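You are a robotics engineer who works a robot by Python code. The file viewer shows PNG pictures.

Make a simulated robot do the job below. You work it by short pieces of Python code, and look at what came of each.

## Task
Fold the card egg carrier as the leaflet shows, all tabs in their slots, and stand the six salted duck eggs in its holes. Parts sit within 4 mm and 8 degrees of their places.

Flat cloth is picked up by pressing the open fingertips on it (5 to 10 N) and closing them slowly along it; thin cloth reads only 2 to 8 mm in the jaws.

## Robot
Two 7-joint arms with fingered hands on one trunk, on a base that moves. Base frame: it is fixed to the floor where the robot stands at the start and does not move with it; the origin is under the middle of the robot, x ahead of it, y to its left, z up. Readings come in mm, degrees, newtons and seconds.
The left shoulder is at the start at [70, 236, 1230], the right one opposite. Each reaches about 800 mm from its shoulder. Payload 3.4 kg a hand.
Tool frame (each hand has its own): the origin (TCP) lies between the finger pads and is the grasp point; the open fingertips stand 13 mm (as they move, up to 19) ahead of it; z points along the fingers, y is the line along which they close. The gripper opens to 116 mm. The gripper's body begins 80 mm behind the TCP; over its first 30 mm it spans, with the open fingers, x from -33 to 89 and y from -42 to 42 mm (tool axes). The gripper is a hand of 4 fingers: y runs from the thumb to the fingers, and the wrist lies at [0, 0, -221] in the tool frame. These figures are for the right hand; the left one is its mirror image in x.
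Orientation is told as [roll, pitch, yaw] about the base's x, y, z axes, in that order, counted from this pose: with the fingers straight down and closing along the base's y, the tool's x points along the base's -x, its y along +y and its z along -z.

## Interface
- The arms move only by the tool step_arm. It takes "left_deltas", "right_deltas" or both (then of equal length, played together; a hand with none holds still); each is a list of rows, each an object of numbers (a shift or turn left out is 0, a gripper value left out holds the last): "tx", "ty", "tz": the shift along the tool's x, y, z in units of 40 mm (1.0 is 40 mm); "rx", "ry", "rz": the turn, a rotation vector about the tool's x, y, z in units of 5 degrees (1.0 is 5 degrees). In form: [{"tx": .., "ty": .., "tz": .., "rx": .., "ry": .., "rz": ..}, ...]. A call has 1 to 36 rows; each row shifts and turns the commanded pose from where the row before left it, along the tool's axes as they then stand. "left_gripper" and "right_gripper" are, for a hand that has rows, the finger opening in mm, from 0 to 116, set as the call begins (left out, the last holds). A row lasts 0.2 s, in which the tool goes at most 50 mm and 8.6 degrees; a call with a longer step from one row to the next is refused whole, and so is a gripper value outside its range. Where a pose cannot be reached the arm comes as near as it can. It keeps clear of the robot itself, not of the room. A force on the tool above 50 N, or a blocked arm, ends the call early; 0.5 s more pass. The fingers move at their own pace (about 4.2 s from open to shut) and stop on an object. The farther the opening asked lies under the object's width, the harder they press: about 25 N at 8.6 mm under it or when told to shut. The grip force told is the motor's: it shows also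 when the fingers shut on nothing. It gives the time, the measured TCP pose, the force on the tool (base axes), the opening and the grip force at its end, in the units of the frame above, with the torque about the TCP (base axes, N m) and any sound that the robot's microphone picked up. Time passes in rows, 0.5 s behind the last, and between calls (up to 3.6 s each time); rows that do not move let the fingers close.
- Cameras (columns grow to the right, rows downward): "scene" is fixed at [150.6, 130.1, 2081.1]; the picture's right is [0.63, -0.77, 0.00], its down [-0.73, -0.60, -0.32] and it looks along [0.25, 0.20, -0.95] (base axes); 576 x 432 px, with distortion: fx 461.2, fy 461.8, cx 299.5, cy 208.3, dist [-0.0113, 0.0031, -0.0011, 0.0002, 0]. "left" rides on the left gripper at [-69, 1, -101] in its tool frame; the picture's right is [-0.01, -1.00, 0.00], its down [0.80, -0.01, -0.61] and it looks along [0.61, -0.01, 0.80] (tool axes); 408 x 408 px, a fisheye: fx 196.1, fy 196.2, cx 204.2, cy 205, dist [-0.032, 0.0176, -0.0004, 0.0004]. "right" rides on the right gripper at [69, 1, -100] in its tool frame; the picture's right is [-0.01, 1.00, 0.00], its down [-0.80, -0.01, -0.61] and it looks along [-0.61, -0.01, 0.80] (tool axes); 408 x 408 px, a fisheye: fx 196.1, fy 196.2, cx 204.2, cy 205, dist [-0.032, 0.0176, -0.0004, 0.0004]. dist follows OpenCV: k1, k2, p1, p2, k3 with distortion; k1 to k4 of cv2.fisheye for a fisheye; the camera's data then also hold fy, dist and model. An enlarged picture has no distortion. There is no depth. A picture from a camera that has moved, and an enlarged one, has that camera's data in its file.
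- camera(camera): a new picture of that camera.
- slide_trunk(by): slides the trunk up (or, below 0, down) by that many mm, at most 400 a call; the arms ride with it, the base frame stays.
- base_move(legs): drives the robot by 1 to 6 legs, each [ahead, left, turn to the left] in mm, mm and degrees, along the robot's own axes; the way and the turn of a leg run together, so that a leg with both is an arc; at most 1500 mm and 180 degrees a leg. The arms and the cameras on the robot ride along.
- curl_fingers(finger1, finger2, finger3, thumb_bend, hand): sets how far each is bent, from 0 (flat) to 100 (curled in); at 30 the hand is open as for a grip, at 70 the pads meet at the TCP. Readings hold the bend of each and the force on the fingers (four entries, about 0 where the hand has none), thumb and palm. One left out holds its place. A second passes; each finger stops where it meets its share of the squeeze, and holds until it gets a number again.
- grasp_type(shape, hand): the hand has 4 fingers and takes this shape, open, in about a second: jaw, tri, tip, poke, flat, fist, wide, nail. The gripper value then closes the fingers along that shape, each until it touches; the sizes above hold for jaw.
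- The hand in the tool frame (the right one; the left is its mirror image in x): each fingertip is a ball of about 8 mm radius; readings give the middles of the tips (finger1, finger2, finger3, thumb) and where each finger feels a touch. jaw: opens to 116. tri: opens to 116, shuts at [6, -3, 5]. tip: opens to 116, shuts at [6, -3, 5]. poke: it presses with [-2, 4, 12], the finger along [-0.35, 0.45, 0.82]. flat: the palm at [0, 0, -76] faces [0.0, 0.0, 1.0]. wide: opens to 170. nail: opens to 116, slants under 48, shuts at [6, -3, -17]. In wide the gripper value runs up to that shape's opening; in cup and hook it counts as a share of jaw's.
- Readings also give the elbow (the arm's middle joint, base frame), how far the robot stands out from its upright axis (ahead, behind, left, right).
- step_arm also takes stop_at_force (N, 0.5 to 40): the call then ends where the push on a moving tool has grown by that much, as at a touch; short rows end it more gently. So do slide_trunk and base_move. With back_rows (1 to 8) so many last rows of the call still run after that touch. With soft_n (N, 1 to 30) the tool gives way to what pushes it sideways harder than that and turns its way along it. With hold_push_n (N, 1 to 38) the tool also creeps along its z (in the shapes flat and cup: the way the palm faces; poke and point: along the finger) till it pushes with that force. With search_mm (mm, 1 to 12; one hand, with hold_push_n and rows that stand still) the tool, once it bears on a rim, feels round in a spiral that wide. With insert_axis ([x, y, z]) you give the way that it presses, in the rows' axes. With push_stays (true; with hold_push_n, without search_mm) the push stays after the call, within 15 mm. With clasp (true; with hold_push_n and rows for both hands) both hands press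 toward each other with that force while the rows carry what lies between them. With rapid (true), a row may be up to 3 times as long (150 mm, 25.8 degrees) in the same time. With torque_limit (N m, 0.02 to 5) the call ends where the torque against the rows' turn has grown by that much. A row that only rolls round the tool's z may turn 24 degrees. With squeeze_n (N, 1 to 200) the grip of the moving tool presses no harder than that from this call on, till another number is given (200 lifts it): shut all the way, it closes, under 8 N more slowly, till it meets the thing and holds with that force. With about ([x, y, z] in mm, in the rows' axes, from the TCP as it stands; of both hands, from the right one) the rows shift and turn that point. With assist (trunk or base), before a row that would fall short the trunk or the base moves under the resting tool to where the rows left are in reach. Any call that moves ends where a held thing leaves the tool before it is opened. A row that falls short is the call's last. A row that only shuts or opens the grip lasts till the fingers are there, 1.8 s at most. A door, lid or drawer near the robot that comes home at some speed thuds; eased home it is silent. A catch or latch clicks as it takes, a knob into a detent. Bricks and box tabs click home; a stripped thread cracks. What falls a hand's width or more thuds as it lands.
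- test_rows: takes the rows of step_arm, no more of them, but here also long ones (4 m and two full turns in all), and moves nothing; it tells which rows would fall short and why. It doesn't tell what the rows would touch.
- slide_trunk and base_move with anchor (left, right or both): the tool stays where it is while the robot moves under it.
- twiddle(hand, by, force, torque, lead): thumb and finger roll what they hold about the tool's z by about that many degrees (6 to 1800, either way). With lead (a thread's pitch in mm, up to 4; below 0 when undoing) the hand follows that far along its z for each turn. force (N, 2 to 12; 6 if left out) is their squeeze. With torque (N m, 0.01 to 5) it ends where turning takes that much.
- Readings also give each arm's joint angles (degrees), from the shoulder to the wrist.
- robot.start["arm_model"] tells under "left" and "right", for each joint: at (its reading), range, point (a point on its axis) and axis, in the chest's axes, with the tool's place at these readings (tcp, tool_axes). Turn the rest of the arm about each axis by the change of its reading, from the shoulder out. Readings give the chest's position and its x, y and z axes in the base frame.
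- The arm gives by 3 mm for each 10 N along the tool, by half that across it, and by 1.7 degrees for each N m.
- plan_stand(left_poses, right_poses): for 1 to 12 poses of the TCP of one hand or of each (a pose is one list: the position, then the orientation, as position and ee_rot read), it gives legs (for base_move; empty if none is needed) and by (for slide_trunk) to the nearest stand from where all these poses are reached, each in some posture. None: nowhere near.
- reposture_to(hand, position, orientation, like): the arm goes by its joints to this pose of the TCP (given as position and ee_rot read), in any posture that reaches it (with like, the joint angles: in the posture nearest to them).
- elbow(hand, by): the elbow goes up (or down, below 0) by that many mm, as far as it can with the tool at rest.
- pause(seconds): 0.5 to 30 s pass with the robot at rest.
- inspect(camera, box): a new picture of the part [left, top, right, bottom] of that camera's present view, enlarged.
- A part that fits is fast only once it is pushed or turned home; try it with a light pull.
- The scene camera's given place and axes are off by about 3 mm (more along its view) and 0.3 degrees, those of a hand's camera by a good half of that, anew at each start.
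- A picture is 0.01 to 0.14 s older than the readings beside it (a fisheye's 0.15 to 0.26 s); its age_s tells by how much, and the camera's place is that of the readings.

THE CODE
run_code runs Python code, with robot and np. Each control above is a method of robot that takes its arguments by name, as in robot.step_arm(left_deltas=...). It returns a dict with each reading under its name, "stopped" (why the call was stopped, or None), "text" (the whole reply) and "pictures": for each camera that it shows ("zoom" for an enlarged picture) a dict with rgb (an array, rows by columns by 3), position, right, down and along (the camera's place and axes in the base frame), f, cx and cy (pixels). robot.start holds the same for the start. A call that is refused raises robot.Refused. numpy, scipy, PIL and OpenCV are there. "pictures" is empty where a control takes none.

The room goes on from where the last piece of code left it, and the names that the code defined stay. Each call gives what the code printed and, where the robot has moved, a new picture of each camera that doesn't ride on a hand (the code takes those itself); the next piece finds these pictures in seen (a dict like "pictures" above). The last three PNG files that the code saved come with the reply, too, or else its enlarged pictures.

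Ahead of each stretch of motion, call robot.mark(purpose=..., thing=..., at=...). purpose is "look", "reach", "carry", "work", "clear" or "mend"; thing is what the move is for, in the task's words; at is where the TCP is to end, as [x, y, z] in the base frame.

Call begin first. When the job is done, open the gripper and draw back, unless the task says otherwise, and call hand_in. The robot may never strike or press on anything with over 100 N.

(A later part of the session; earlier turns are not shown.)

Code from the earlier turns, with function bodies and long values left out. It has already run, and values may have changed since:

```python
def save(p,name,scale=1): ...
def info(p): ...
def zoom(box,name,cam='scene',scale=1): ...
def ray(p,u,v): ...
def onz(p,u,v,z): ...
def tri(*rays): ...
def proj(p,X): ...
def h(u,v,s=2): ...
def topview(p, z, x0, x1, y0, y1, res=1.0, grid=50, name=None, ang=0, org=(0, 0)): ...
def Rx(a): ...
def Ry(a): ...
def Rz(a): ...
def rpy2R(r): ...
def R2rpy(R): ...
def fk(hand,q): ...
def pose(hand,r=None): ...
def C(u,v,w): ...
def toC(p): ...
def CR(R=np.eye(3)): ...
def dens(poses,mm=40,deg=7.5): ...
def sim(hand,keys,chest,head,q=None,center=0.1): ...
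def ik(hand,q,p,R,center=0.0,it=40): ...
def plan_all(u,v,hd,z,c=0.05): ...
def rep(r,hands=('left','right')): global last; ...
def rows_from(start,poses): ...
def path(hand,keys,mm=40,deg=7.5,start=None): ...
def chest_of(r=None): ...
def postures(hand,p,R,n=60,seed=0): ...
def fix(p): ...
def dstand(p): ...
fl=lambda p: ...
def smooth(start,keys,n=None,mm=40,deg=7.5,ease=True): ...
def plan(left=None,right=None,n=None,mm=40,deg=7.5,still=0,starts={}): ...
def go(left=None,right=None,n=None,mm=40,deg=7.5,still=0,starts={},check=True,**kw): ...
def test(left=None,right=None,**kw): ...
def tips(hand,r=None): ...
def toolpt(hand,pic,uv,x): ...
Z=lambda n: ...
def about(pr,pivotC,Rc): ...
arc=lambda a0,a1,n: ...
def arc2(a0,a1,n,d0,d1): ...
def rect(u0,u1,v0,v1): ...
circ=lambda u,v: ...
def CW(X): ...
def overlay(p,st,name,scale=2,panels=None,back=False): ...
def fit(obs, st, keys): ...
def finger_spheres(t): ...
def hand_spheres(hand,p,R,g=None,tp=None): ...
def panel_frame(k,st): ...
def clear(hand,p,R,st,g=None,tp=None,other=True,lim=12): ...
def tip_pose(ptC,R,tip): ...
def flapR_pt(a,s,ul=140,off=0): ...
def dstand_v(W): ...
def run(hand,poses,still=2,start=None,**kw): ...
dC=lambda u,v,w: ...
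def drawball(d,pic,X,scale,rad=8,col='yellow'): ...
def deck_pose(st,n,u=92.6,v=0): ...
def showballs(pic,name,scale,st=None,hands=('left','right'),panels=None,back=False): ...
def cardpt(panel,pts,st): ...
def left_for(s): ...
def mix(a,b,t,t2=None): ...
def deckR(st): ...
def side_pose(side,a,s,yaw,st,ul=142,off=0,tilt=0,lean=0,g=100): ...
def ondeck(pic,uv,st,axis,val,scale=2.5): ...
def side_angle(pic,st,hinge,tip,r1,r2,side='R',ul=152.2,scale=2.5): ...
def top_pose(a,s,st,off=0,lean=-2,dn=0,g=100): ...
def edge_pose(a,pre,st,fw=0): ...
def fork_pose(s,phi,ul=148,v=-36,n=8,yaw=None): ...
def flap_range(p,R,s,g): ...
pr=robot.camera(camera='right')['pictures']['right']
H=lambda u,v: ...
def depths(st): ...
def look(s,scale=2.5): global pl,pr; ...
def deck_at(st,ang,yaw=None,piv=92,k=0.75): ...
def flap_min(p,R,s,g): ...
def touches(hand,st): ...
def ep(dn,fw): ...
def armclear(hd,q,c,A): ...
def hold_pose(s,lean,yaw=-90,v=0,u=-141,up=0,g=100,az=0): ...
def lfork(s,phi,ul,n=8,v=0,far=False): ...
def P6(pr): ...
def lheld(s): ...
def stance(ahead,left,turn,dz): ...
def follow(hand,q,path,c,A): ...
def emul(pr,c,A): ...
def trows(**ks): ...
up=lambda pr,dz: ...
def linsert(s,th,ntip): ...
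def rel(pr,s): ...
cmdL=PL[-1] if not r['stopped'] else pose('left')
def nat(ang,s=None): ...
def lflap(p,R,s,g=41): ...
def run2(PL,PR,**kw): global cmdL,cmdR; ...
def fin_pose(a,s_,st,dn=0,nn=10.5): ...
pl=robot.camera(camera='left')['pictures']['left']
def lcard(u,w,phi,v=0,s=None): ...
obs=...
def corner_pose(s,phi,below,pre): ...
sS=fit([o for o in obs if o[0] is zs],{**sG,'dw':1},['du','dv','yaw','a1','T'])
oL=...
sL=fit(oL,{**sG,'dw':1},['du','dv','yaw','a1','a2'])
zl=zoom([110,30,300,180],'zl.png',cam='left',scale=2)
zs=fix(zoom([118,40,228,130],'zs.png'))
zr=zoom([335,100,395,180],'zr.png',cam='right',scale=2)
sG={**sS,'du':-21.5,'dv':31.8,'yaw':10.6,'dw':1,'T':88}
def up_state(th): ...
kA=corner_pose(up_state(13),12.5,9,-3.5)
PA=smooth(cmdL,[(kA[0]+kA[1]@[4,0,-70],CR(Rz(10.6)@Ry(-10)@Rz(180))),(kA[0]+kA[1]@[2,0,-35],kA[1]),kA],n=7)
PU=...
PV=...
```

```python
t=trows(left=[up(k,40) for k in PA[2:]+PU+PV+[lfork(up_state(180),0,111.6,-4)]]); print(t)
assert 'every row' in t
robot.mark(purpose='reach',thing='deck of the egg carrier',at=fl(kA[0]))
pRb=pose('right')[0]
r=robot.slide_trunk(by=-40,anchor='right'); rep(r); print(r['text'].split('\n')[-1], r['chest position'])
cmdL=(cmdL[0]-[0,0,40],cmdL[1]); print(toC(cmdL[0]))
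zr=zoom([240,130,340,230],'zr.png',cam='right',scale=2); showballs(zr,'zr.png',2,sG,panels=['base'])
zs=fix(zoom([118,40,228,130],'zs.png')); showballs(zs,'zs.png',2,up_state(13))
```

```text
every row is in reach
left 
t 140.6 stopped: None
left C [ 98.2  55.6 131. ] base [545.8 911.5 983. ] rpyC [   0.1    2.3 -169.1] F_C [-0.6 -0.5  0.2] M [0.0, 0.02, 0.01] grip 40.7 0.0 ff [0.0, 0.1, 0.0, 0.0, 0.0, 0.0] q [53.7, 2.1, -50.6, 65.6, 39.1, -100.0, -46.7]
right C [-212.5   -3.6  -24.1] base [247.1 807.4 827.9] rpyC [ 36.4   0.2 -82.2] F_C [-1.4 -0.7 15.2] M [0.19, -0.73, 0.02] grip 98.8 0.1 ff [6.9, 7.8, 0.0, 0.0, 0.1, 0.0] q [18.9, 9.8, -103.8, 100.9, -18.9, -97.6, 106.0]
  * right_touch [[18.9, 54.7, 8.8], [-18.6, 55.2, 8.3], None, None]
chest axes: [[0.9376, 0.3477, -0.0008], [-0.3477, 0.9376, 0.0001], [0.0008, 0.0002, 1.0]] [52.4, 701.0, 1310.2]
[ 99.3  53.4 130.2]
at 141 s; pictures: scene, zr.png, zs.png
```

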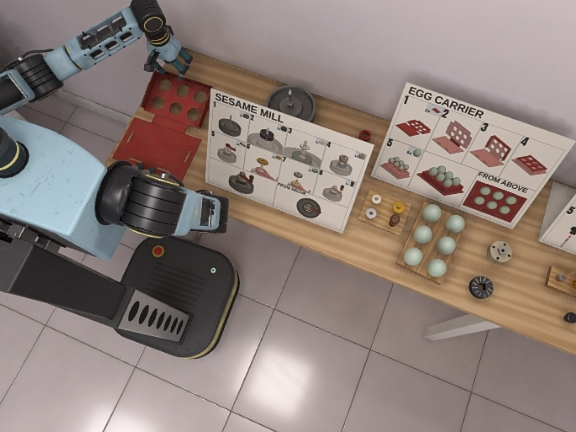

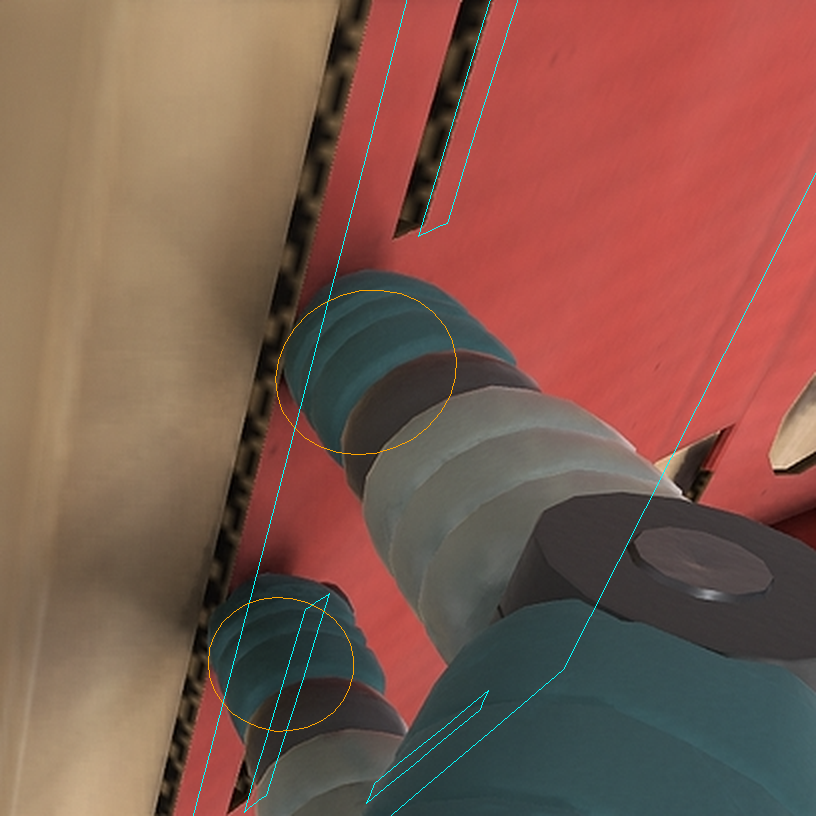

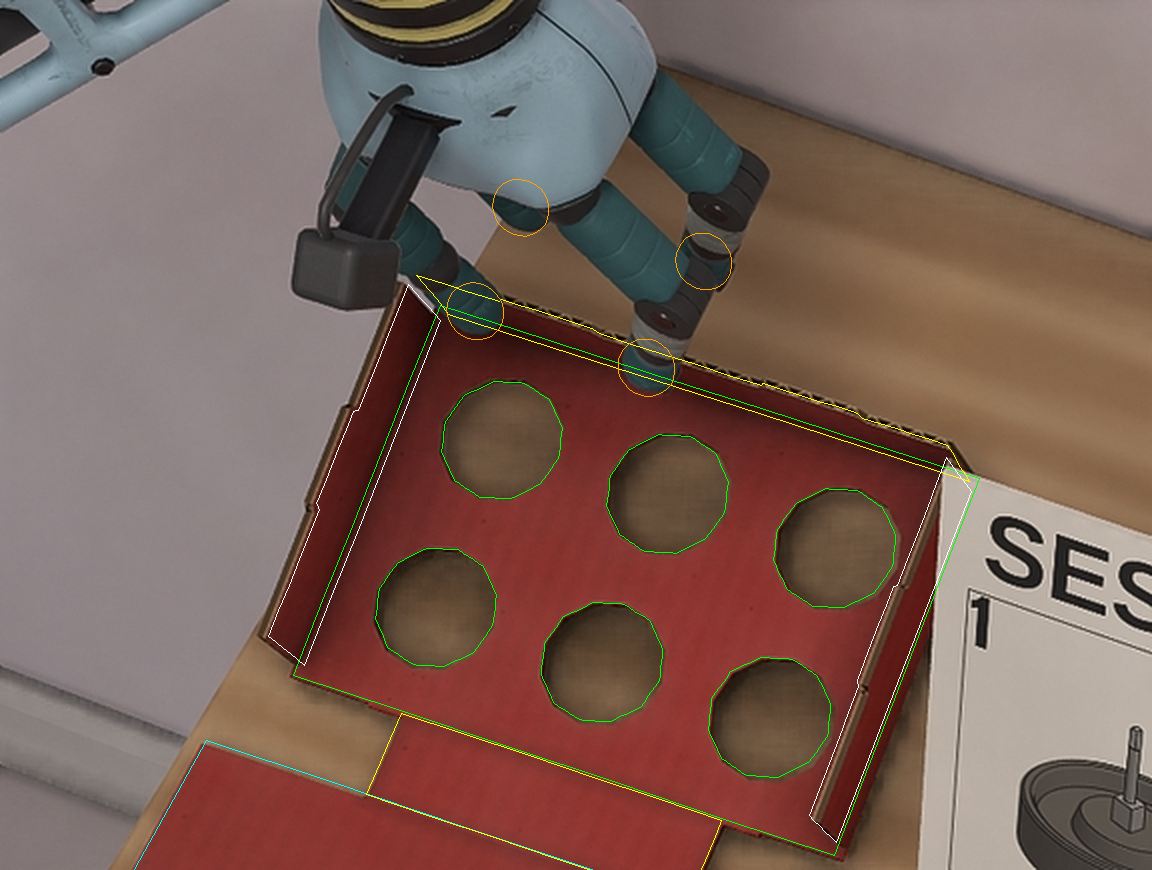

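```python
kA=corner_pose(up_state(13),10,9,-4)
PA=smooth(cmdL,[(kA[0]+kA[1]@[0,0,-62],CR(Rz(10.6)@Ry(-9)@Rz(180))),(kA[0]+kA[1]@[3,0,-35],kA[1]),kA],n=7)
PU=[corner_pose(up_state(th),phi,b,pre) for th,phi,b,pre in ((13,10,9,0.5),(14.5,10,9,2.5),(19,9.5,9,2.5),(26,8,9,2.3),(34,6,9,2),(43,4,9,1.5),(53,2,11,1),(65,0,18,0.5),(78,-2,28,0),(91,-3,39,0))]
print([clear('left',p,R,up_state(13),20,other=None,lim=10) for p,R in PA[2:]])
r=run2(PA+PU[:1],None,left_gripper=3,squeeze_n=25)
robot.mark(purpose='work',thing='deck of the egg carrier',at=fl(lfork(up_state(180),0,111.6,-7.9)[0]))
zl=zoom([130,120,280,230],'zl.png',cam='left',scale=2); showballs(zl,'zl.png',2,up_state(13),back='both',panels=['T','deck'])
zs=fix(zoom([118,40,228,130],'zs.png')); showballs(zs,'zs.png',2,up_state(13)); print(toC(cmdL[0]))
```

```text
[{}, {}, {'T': (7.7, 'f0tip')}, {'deck': (9.6, 'f3tip'), 'T': (6.3, 'f0d')}, {'deck': (5.4, 'f3d'), 'T': (2.7, 'f0d'), 'table': (20.2, 'f0tip')}]
t 142.8 stopped: None
left C [156.7  66.8  35.7] base [602.  931.1 887.7] rpyC [   0.2   10.2 -169.3] F_C [ 0.2 -0.   0.6] M [0.04, 0.02, 0.03] grip 3.0 0.1 ff [0.0, 0.1, 0.1, 0.0, 0.1, 0.0] q [55.9, -7.6, -53.3, 33.6, 33.2, -72.4, -56.0]
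right C [-212.5   -3.7  -24.1] base [247.1 807.3 827.9] rpyC [ 36.5   0.2 -82.1] F_C [-1.7 -0.3 14. ] M [0.18, -0.76, -0.06] grip 98.9 0.1 ff [6.7, 8.0, 0.0, 0.1, 0.0, 0.0] q [18.9, 9.7, -103.8, 100.9, -19.0, -97.6, 106.0]
  * right_touch [[19.5, 54.5, 9.0], [-19.0, 55.3, 8.9], None, None]
  * left joints allow a turn about the tool's z of [120.0, -240.0]
[156.6  65.1  33.9]
at 143 s; pictures: scene, zl.png, zs.png
```

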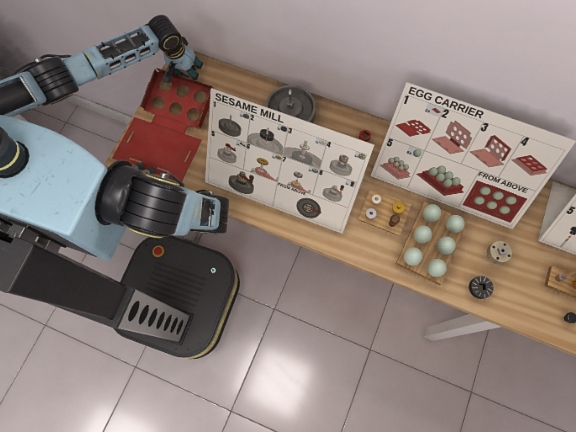

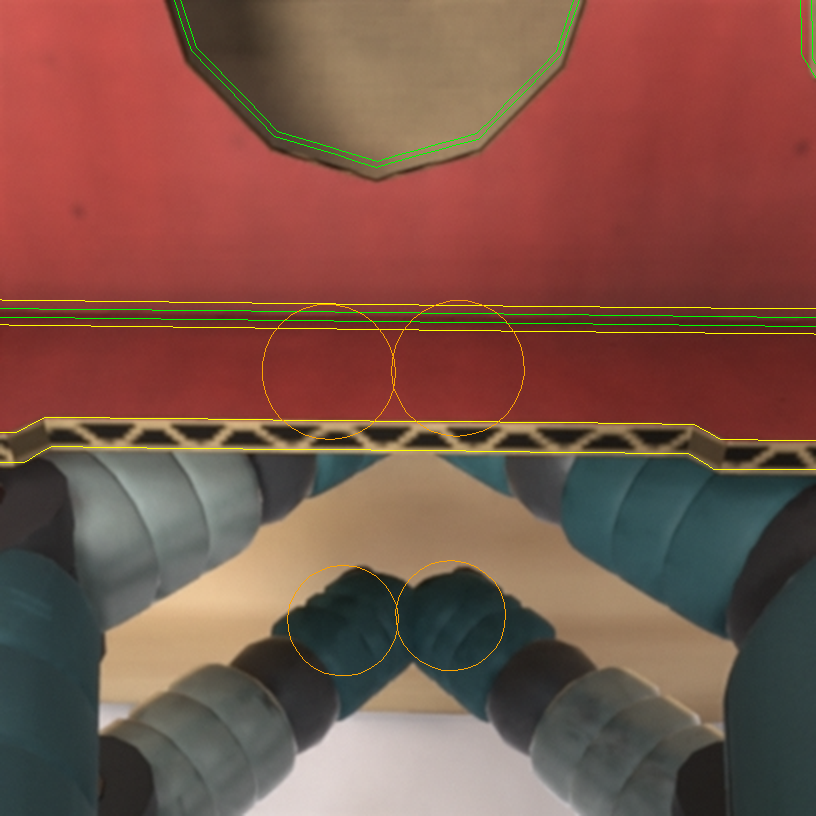

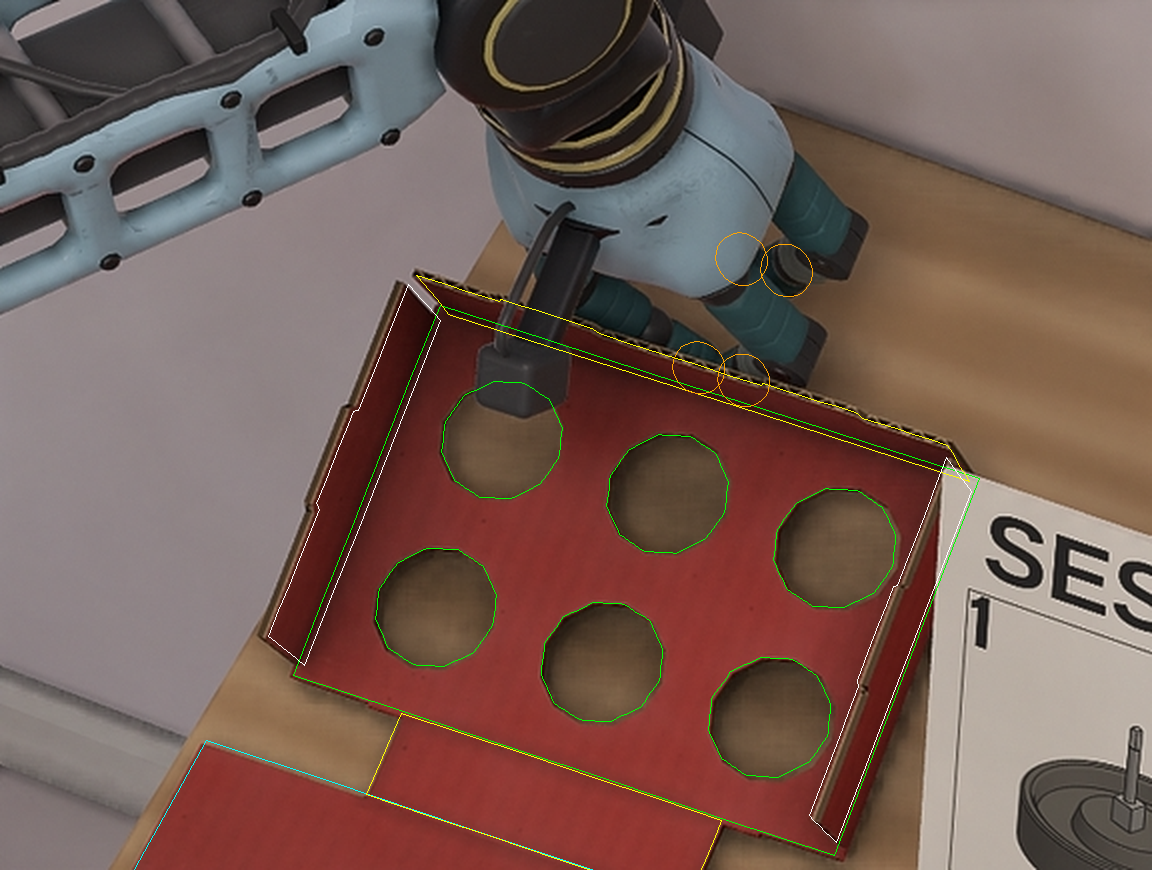

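```python
PU=[corner_pose(up_state(th),phi,b,pre) for th,phi,b,pre in ((13,9.5,10,3.3),(15,9,10,4),(20,8,10,4),(27,7,10,3.5),(35,5,10,3))]
r=run2(PU,None)
s1=up_state(35); look(s1); zs=fix(zoom([118,40,228,130],'zs.png')); showballs(zs,'zs.png',2,s1); print(toC(cmdL[0]),touches('left',s1))
```

```text
t 144.4 stopped: None
left C [132.   62.9  83.4] base [578.1 923.7 935.4] rpyC [   0.     5.1 -169.3] F_C [1.6 0.3 0.9] M [0.0, 0.03, -0.03] grip 3.2 0.1 ff [0.7, 0.0, 0.0, 0.1, 0.7, 0.1] q [54.8, -2.4, -51.4, 49.9, 35.5, -87.7, -52.5]
right C [-212.3   -3.5  -24. ] base [247.3 807.5 828. ] rpyC [ 36.5   0.2 -82.1] F_C [-1.4 -0.1 15.8] M [0.2, -0.77, -0.02] grip 98.7 0.0 ff [7.3, 8.0, 0.0, 0.1, 0.0, 0.1] q [18.9, 9.7, -103.8, 100.9, -19.0, -97.6, 106.0]
  * left_touch [[-26.2, 15.2, -3.7], None, None, [-26.2, -15.2, -3.7]]
  * right_touch [[18.8, 55.2, 9.2], [-19.6, 54.7, 9.3], None, None]
  * left joints allow a turn about the tool's z of [120.0, -220.0]
[132.2  60.6  82.7] [array([155.8, -12.9,  -1.8]), None, None, array([155.8,  17.5,  -1.8])]
at 144 s; pictures: scene, pl.png, pr.png, zs.png
```

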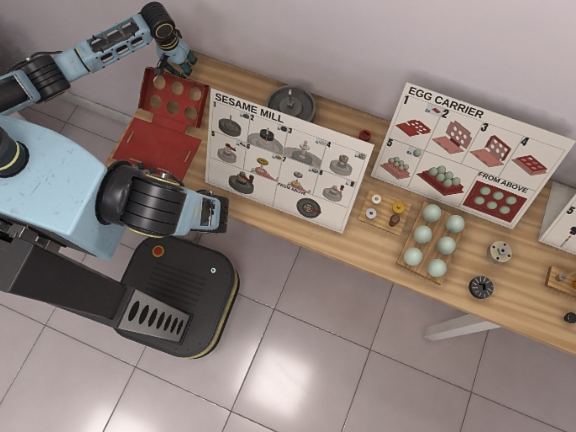

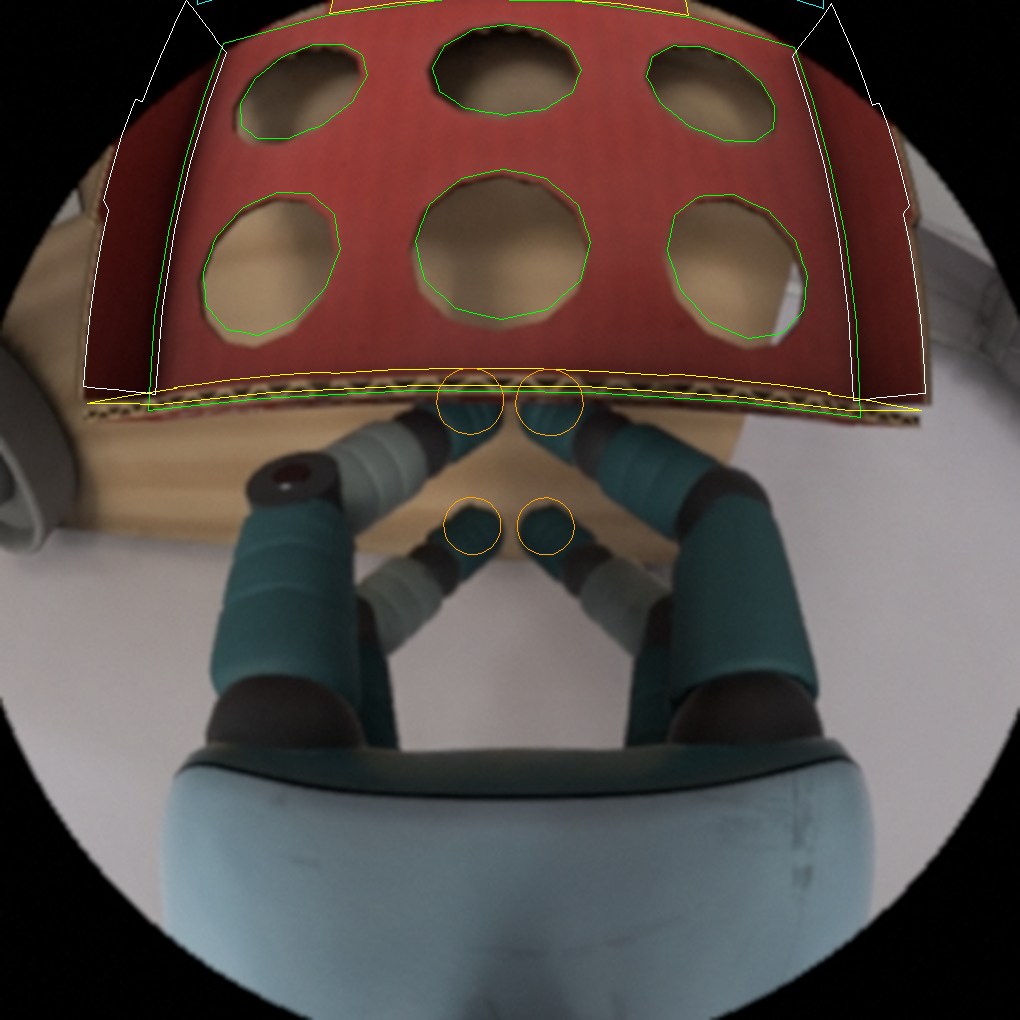

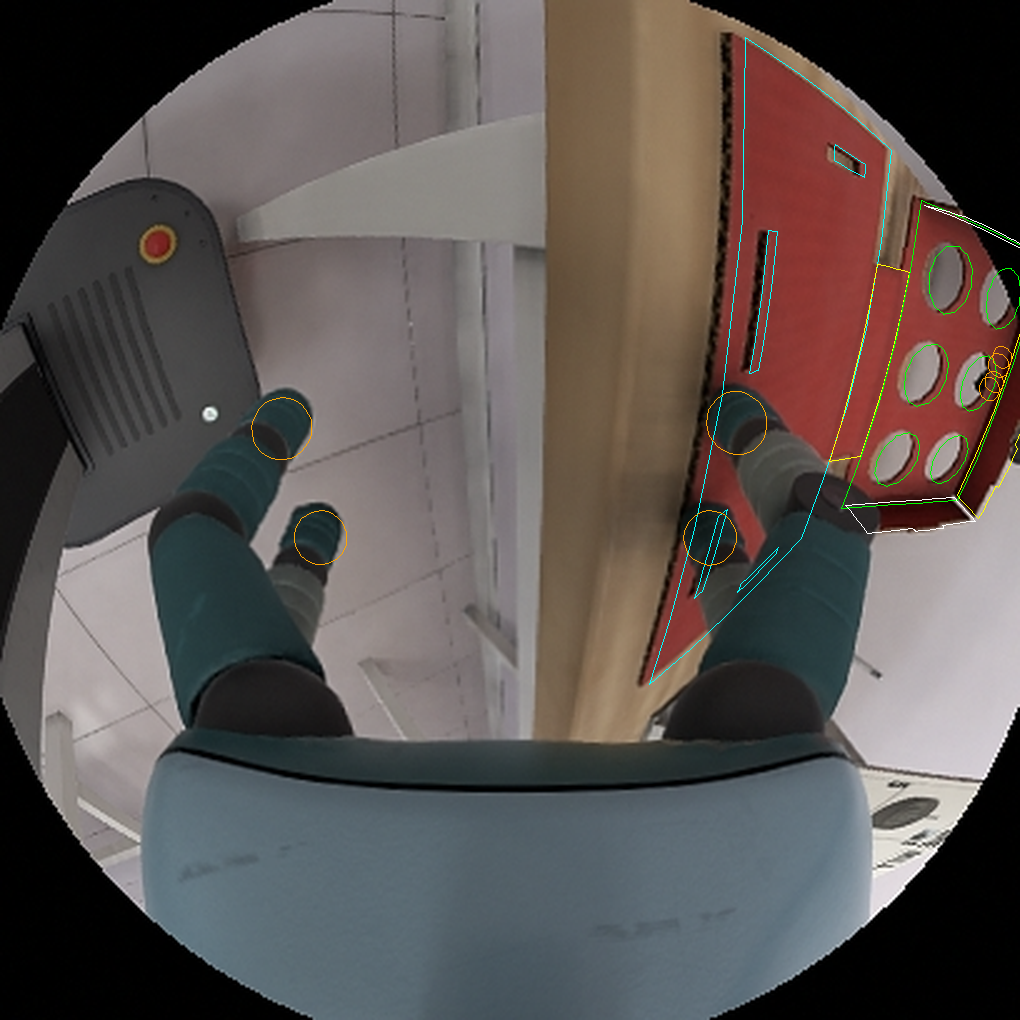

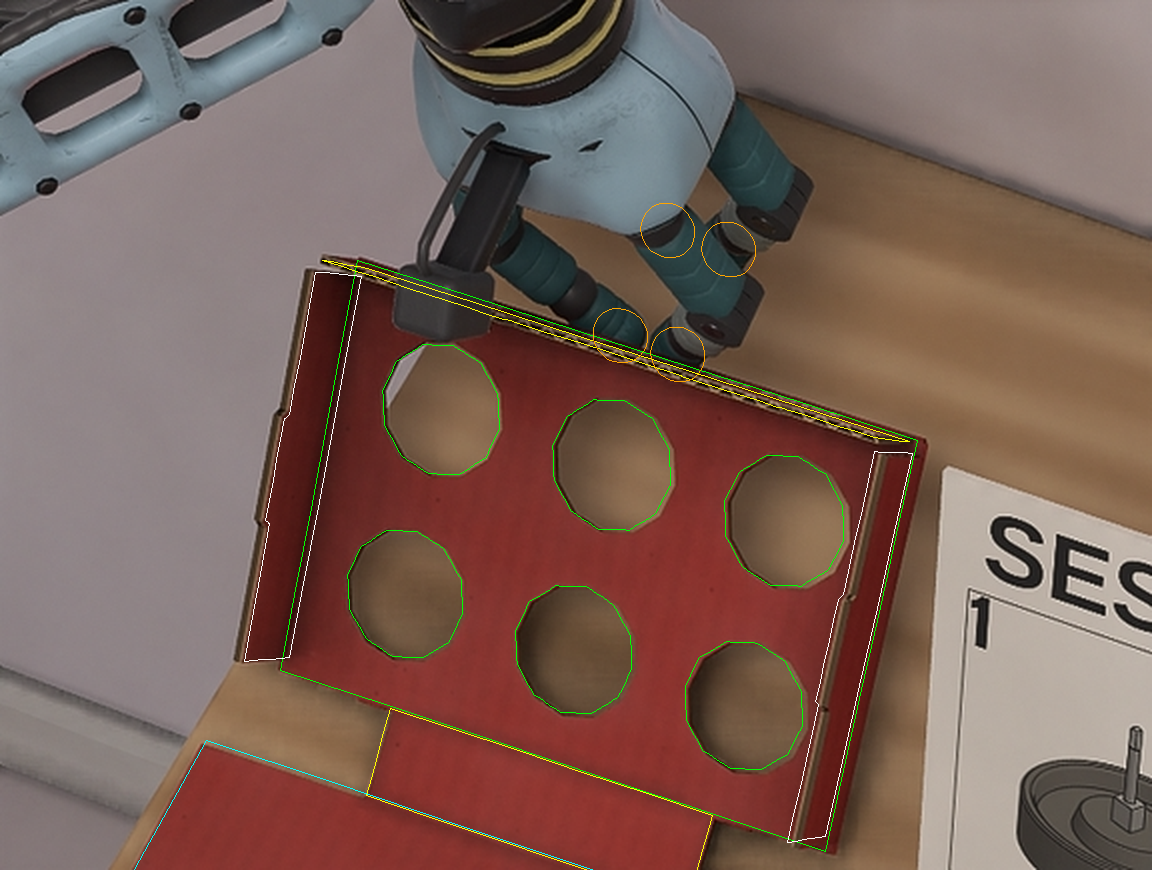

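```python
cmdL=(cmdL[0]+dC(0,1.9,0.8),cmdL[1])
PU=[corner_pose(up_state(th),phi,b,pre) for th,phi,b,pre in ((44,4,10,2.5),(54,2,12,2),(66,0,19,1),(78,-2,28,0.5),(91,-3,39,0))]
r=run2(PU+PV[:3],None)
s1=up_state(124); look(s1); zs=fix(zoom([105,70,215,175],'zs.png')); showballs(zs,'zs.png',2,s1); print(toC(cmdL[0]),touches('left',s1))
```

```text
t 146.6 stopped: None
left C [-40.6  29.4 103. ] base [412.3 865.2 955. ] rpyC [   0.    -3.3 -169.1] F_C [0.8 0.1 0. ] M [0.01, 0.03, -0.06] grip 1.8 0.0 ff [0.0, 0.1, 0.1, 0.0, 0.9, 0.0] q [42.6, 16.4, -61.5, 98.6, 48.8, -105.7, -25.6]
right C [-212.3   -3.4  -24.1] base [247.3 807.6 827.9] rpyC [ 36.5   0.2 -82.1] F_C [-1.4 -0.2 15.5] M [0.2, -0.78, -0.01] grip 98.7 0.1 ff [7.1, 8.0, 0.1, 0.0, 0.0, 0.1] q [18.9, 9.8, -103.7, 101.1, -18.9, -97.7, 105.9]
  * left_touch [None, None, None, [-22.8, -10.0, 15.7]]
  * right_touch [[18.2, 55.2, 8.4], [-19.0, 54.2, 9.1], None, None]
  * left joints allow a turn about the tool's z of [150.0, -210.0]
[-42.   28.  104.2] [None, None, None, array([103.2,  11. ,   1.1])]
at 147 s; pictures: scene, pl.png, pr.png, zs.png
```

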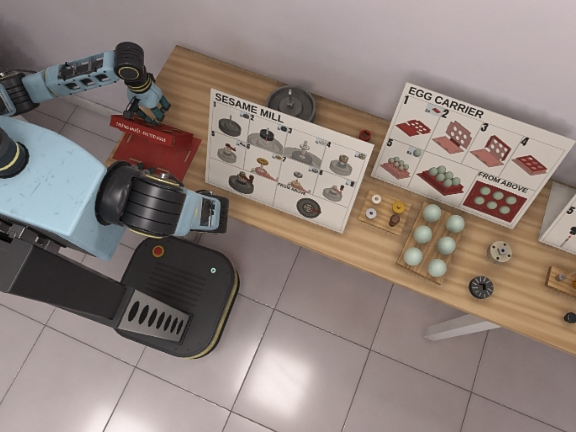

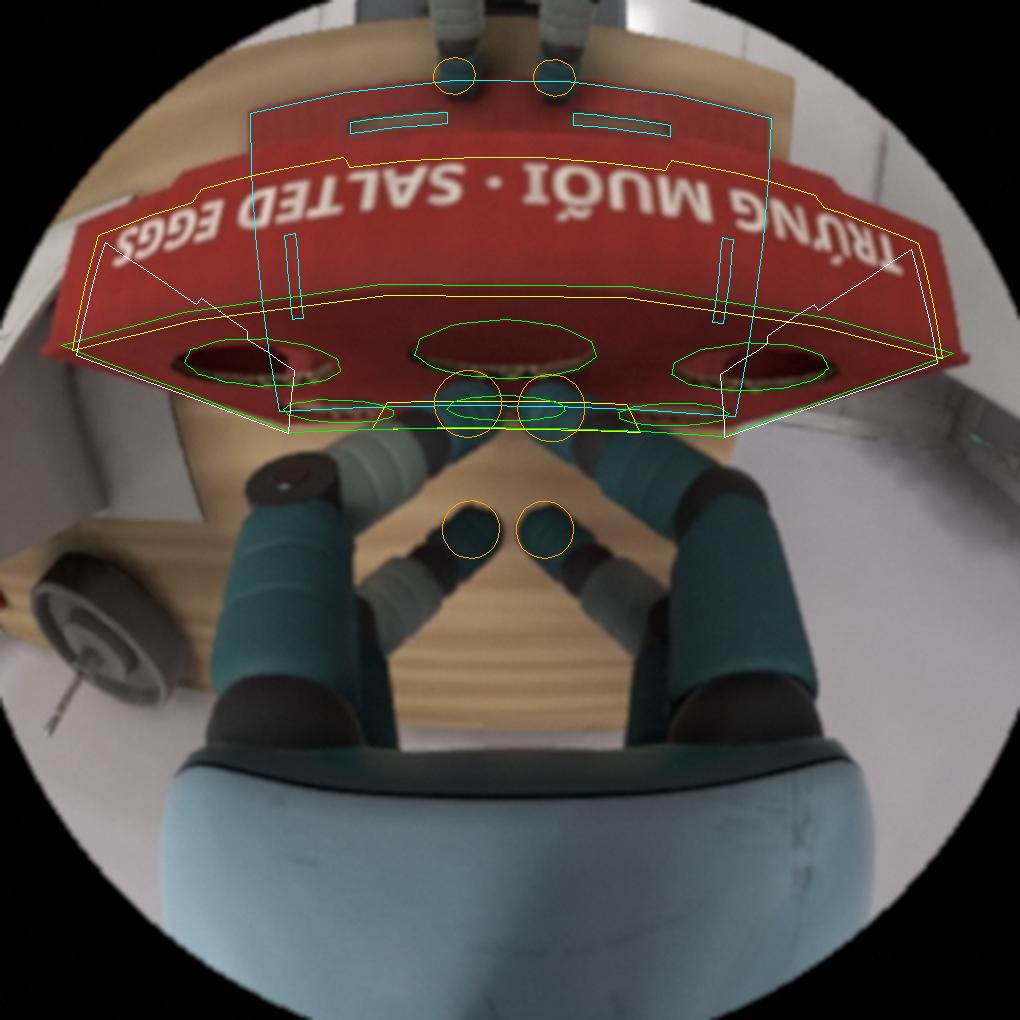

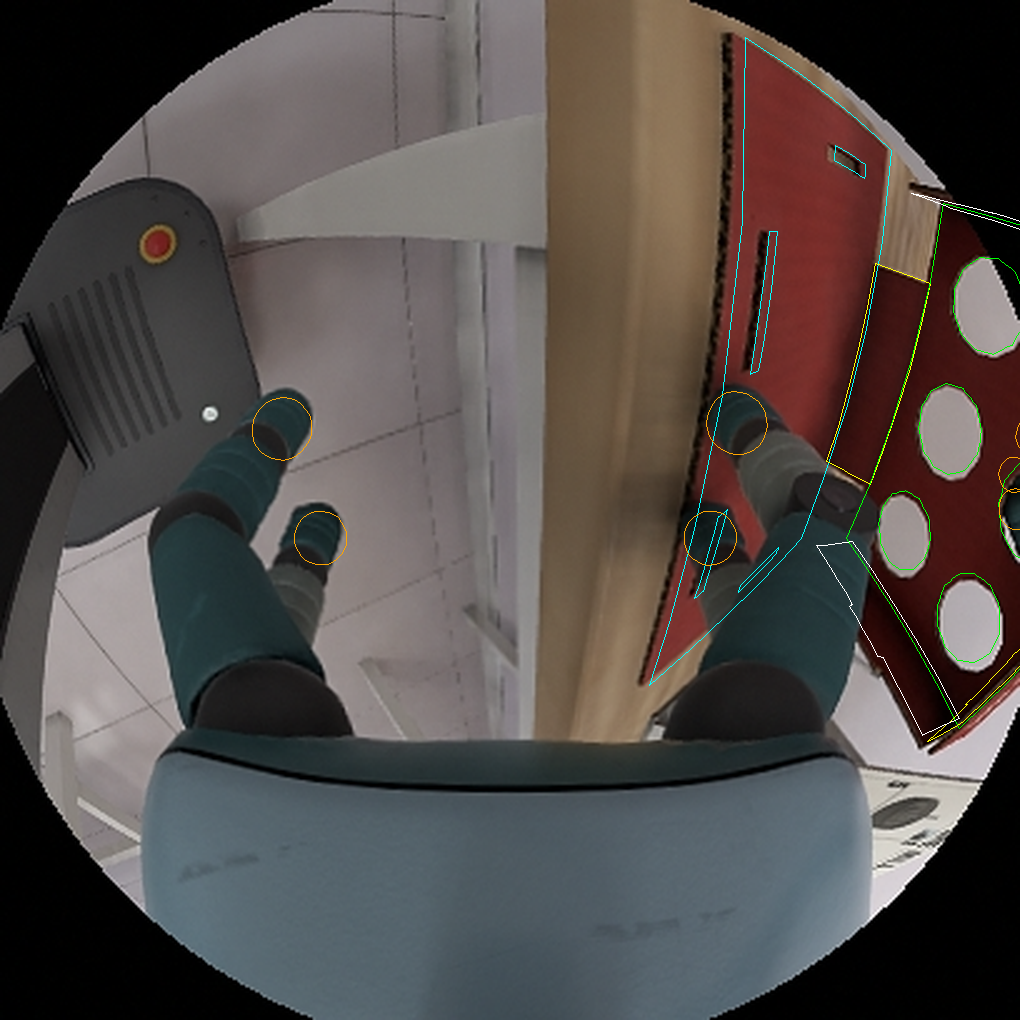

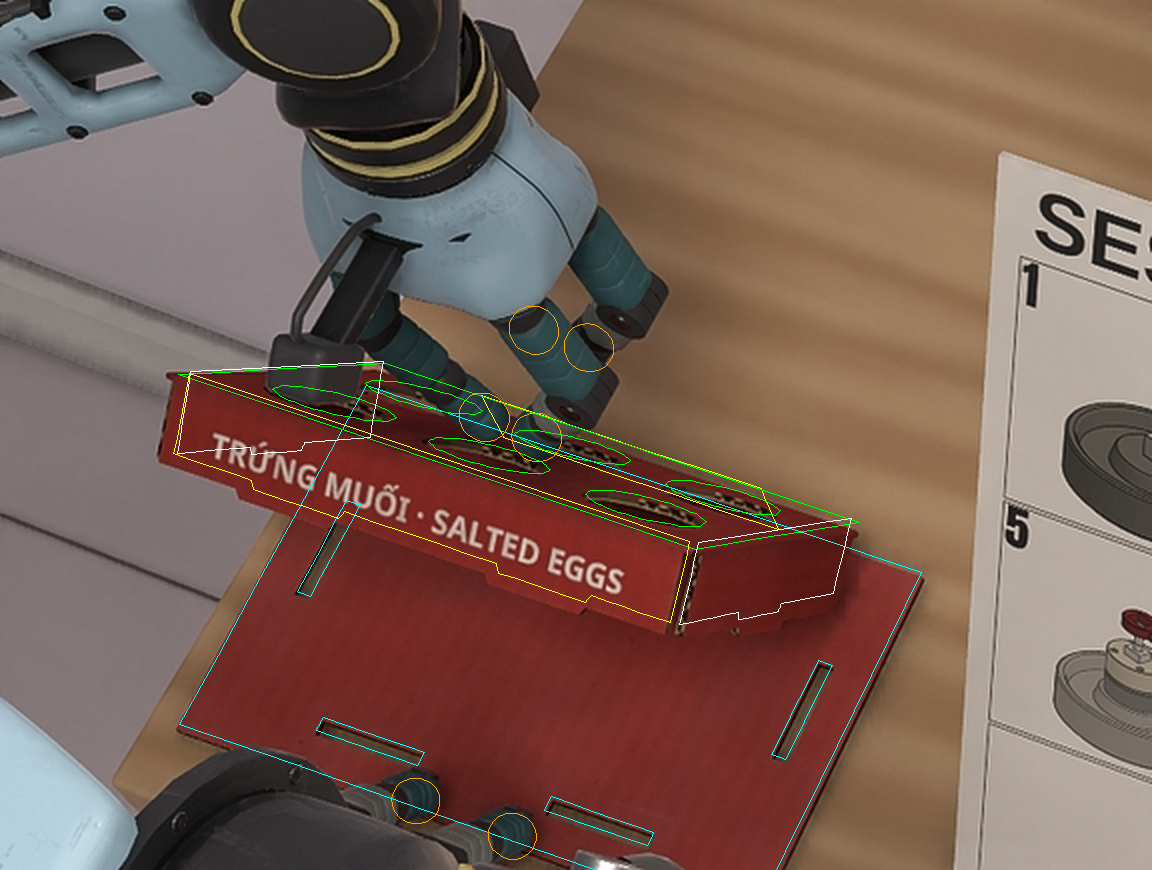

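```python
obs=[(zs,h(670,632),'T',(183.7,-90,-2.8)),(zs,h(158,460),'T',(183.7,90,-2.8)),(zs,h(858,534),'deck',(29,-93,-2.8)),(zs,h(167,375),'deck',(156.5,93,-2.8)),(zs,h(922,575),'base',(0,-111,0)),(zs,h(178,729),'base',(-145.3,111,0)),(zs,h(679,634),'R',(152.2,-120.7,-1.4)),(zs,h(640,507),'deck',(121.3,-57.4,-2.8)),(zs,h(484,452),'deck',(121.3,0,-2.8)),
(pl,H(41,351),'deck',(156.5,-93,-2.8)),(pl,H(970,358),'deck',(156.5,93,-2.8)),(pl,H(78,226),'T',(183.7,-90,-2.8)),(pl,H(938,233),'T',(183.7,90,-2.8)),(pr,H(950,432),'deck',(63.9,0,-1.4)),(pr,H(970,624),'deck',(121.3,-57.4,-1.4))]
s1=fit(obs,s1,['du','dv','yaw','a1','a2','T']); print(depths(s1),touches('left',s1))
zl=zoom([150,110,260,190],'zl.png',cam='left',scale=2); showballs(zl,'zl.png',2,s1,back=True,panels=['deck'])
z2=fix(zoom([135,105,180,140],'zs.png',scale=2))
```

```text
{'du': -23.0, 'dv': 31.6, 'yaw': 10.9, 'a1': 100.7, 'a2': 20.7, 'T': 91.1} res mm [-2.4 -1.8  1.6 -0.4 -2.  -0.5  2.2 -1.5 -0.6 -0.1  0.3  0.4 -0.5 -1.3  0.6  0.3  0.2  1.3  1.5  0.  -0.7 -0.6  0.7 -0.9 -0.8 -1.8 -0.3  0.9  0.1  0.6]
[[105.6  -8.6 -11.6]
 [ 84.4  -9.3 -42.9]
 [ 84.3  11.2 -42.8]
 [105.7  11.  -12.5]] [None, None, None, array([99.4, 11.2, -2.5])]
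at 147 s; pictures: zl.png, zs.png
```

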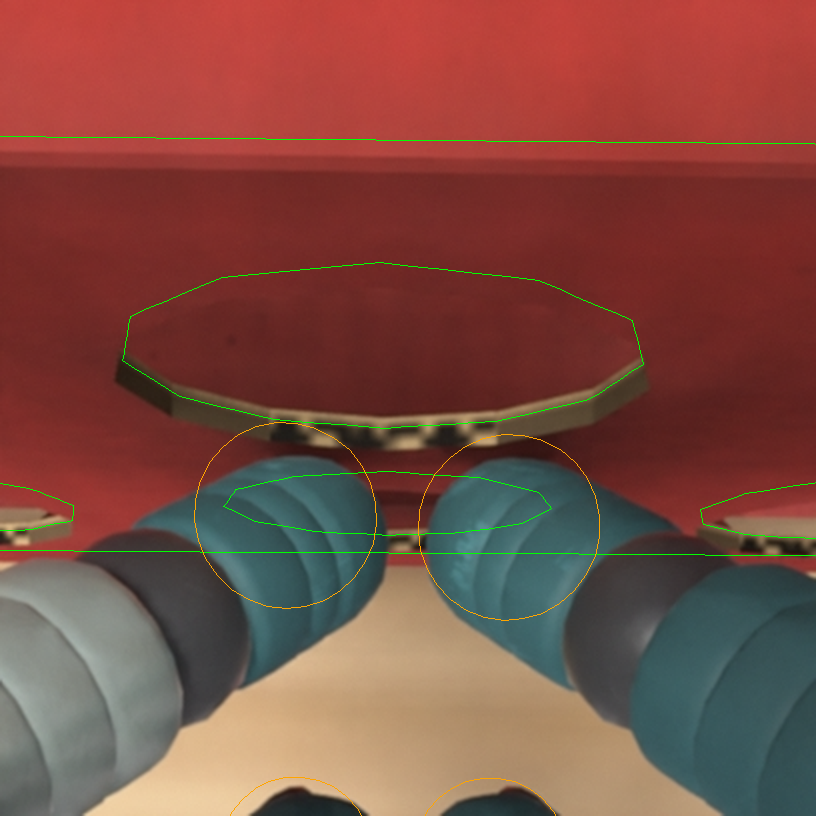

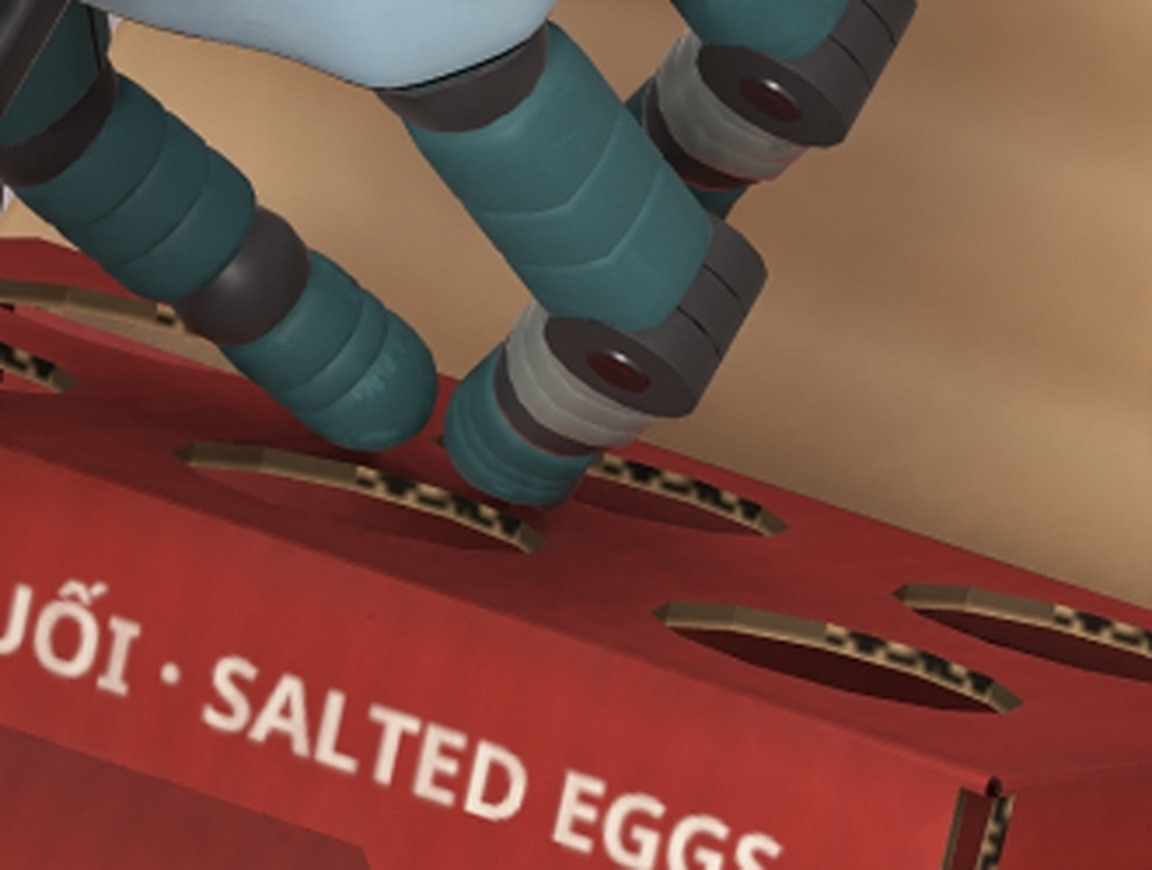

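```python
sG={**sG,'du':-22.5,'dv':31.6,'yaw':10.8}
S=lambda a1,a2:{**sG,'a1':a1,'a2':a2}
PL=[lfork(S(100,21),-4,113,-11.5,-0.5),lfork(S(100,20.5),-4,120,-9,-0.5),lfork(S(100,21),-4,119,-6,-0.5),lfork(S(99,23),-4,114,-6.3,-0.5),lfork(S(96,31),-3,113,-6.5,-0.5),lfork(S(93,41),-2,113,-6.5,-0.5),lfork(S(91,51),0,113,-6.5,-0.5)]
print([np.round(toC(p),1).tolist() for p,R in [cmdL]+PL])
r=run2(PL,None)
s1=S(91,51); look(s1); zs=fix(zoom([105,70,215,175],'zs.png')); showballs(zs,'zs.png',2,s1,back=True); print(toC(cmdL[0]),touches('left',s1))
```

```text
[[-42.0, 28.0, 104.2], [-42.6, 27.3, 108.9], [-47.6, 26.3, 114.0], [-50.3, 25.8, 111.2], [-48.3, 26.2, 106.5], [-52.5, 25.4, 102.5], [-59.2, 24.1, 96.7], [-66.7, 22.7, 89.1]]
t 148.6 stopped: None
left C [-68.3  21.7  90.2] base [386.  853.6 942.2] rpyC [   0.    -0.1 -169.1] F_C [-2.6 -0.7  4.2] M [0.01, 0.11, 0.04] grip 2.7 0.1 ff [0.0, 0.0, 0.1, 0.0, 5.9, 0.0] q [44.6, 21.3, -70.5, 106.0, 49.6, -100.0, -17.5]
right C [-212.3   -3.4  -24.3] base [247.3 807.6 827.7] rpyC [ 36.4   0.1 -82.2] F_C [ 0.5  0.4 14.5] M [0.13, -0.66, -0.06] grip 98.1 0.0 ff [5.6, 8.9, 0.0, 0.1, 0.0, 0.0] q [19.0, 9.8, -103.6, 101.0, -18.8, -97.7, 105.8]
  * left_touch [None, None, None, [-15.2, -11.2, 14.3]]
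  * right_touch [[19.2, 54.3, 9.0], [-19.2, 54.6, 8.5], None, None]
  * left joints allow a turn about the tool's z of [170.0, -210.0]
[-66.7  22.7  89.1] [None, None, None, array([106.4,  10.1,  -1.3])]
at 149 s; pictures: scene, pl.png, pr.png, zs.png
```

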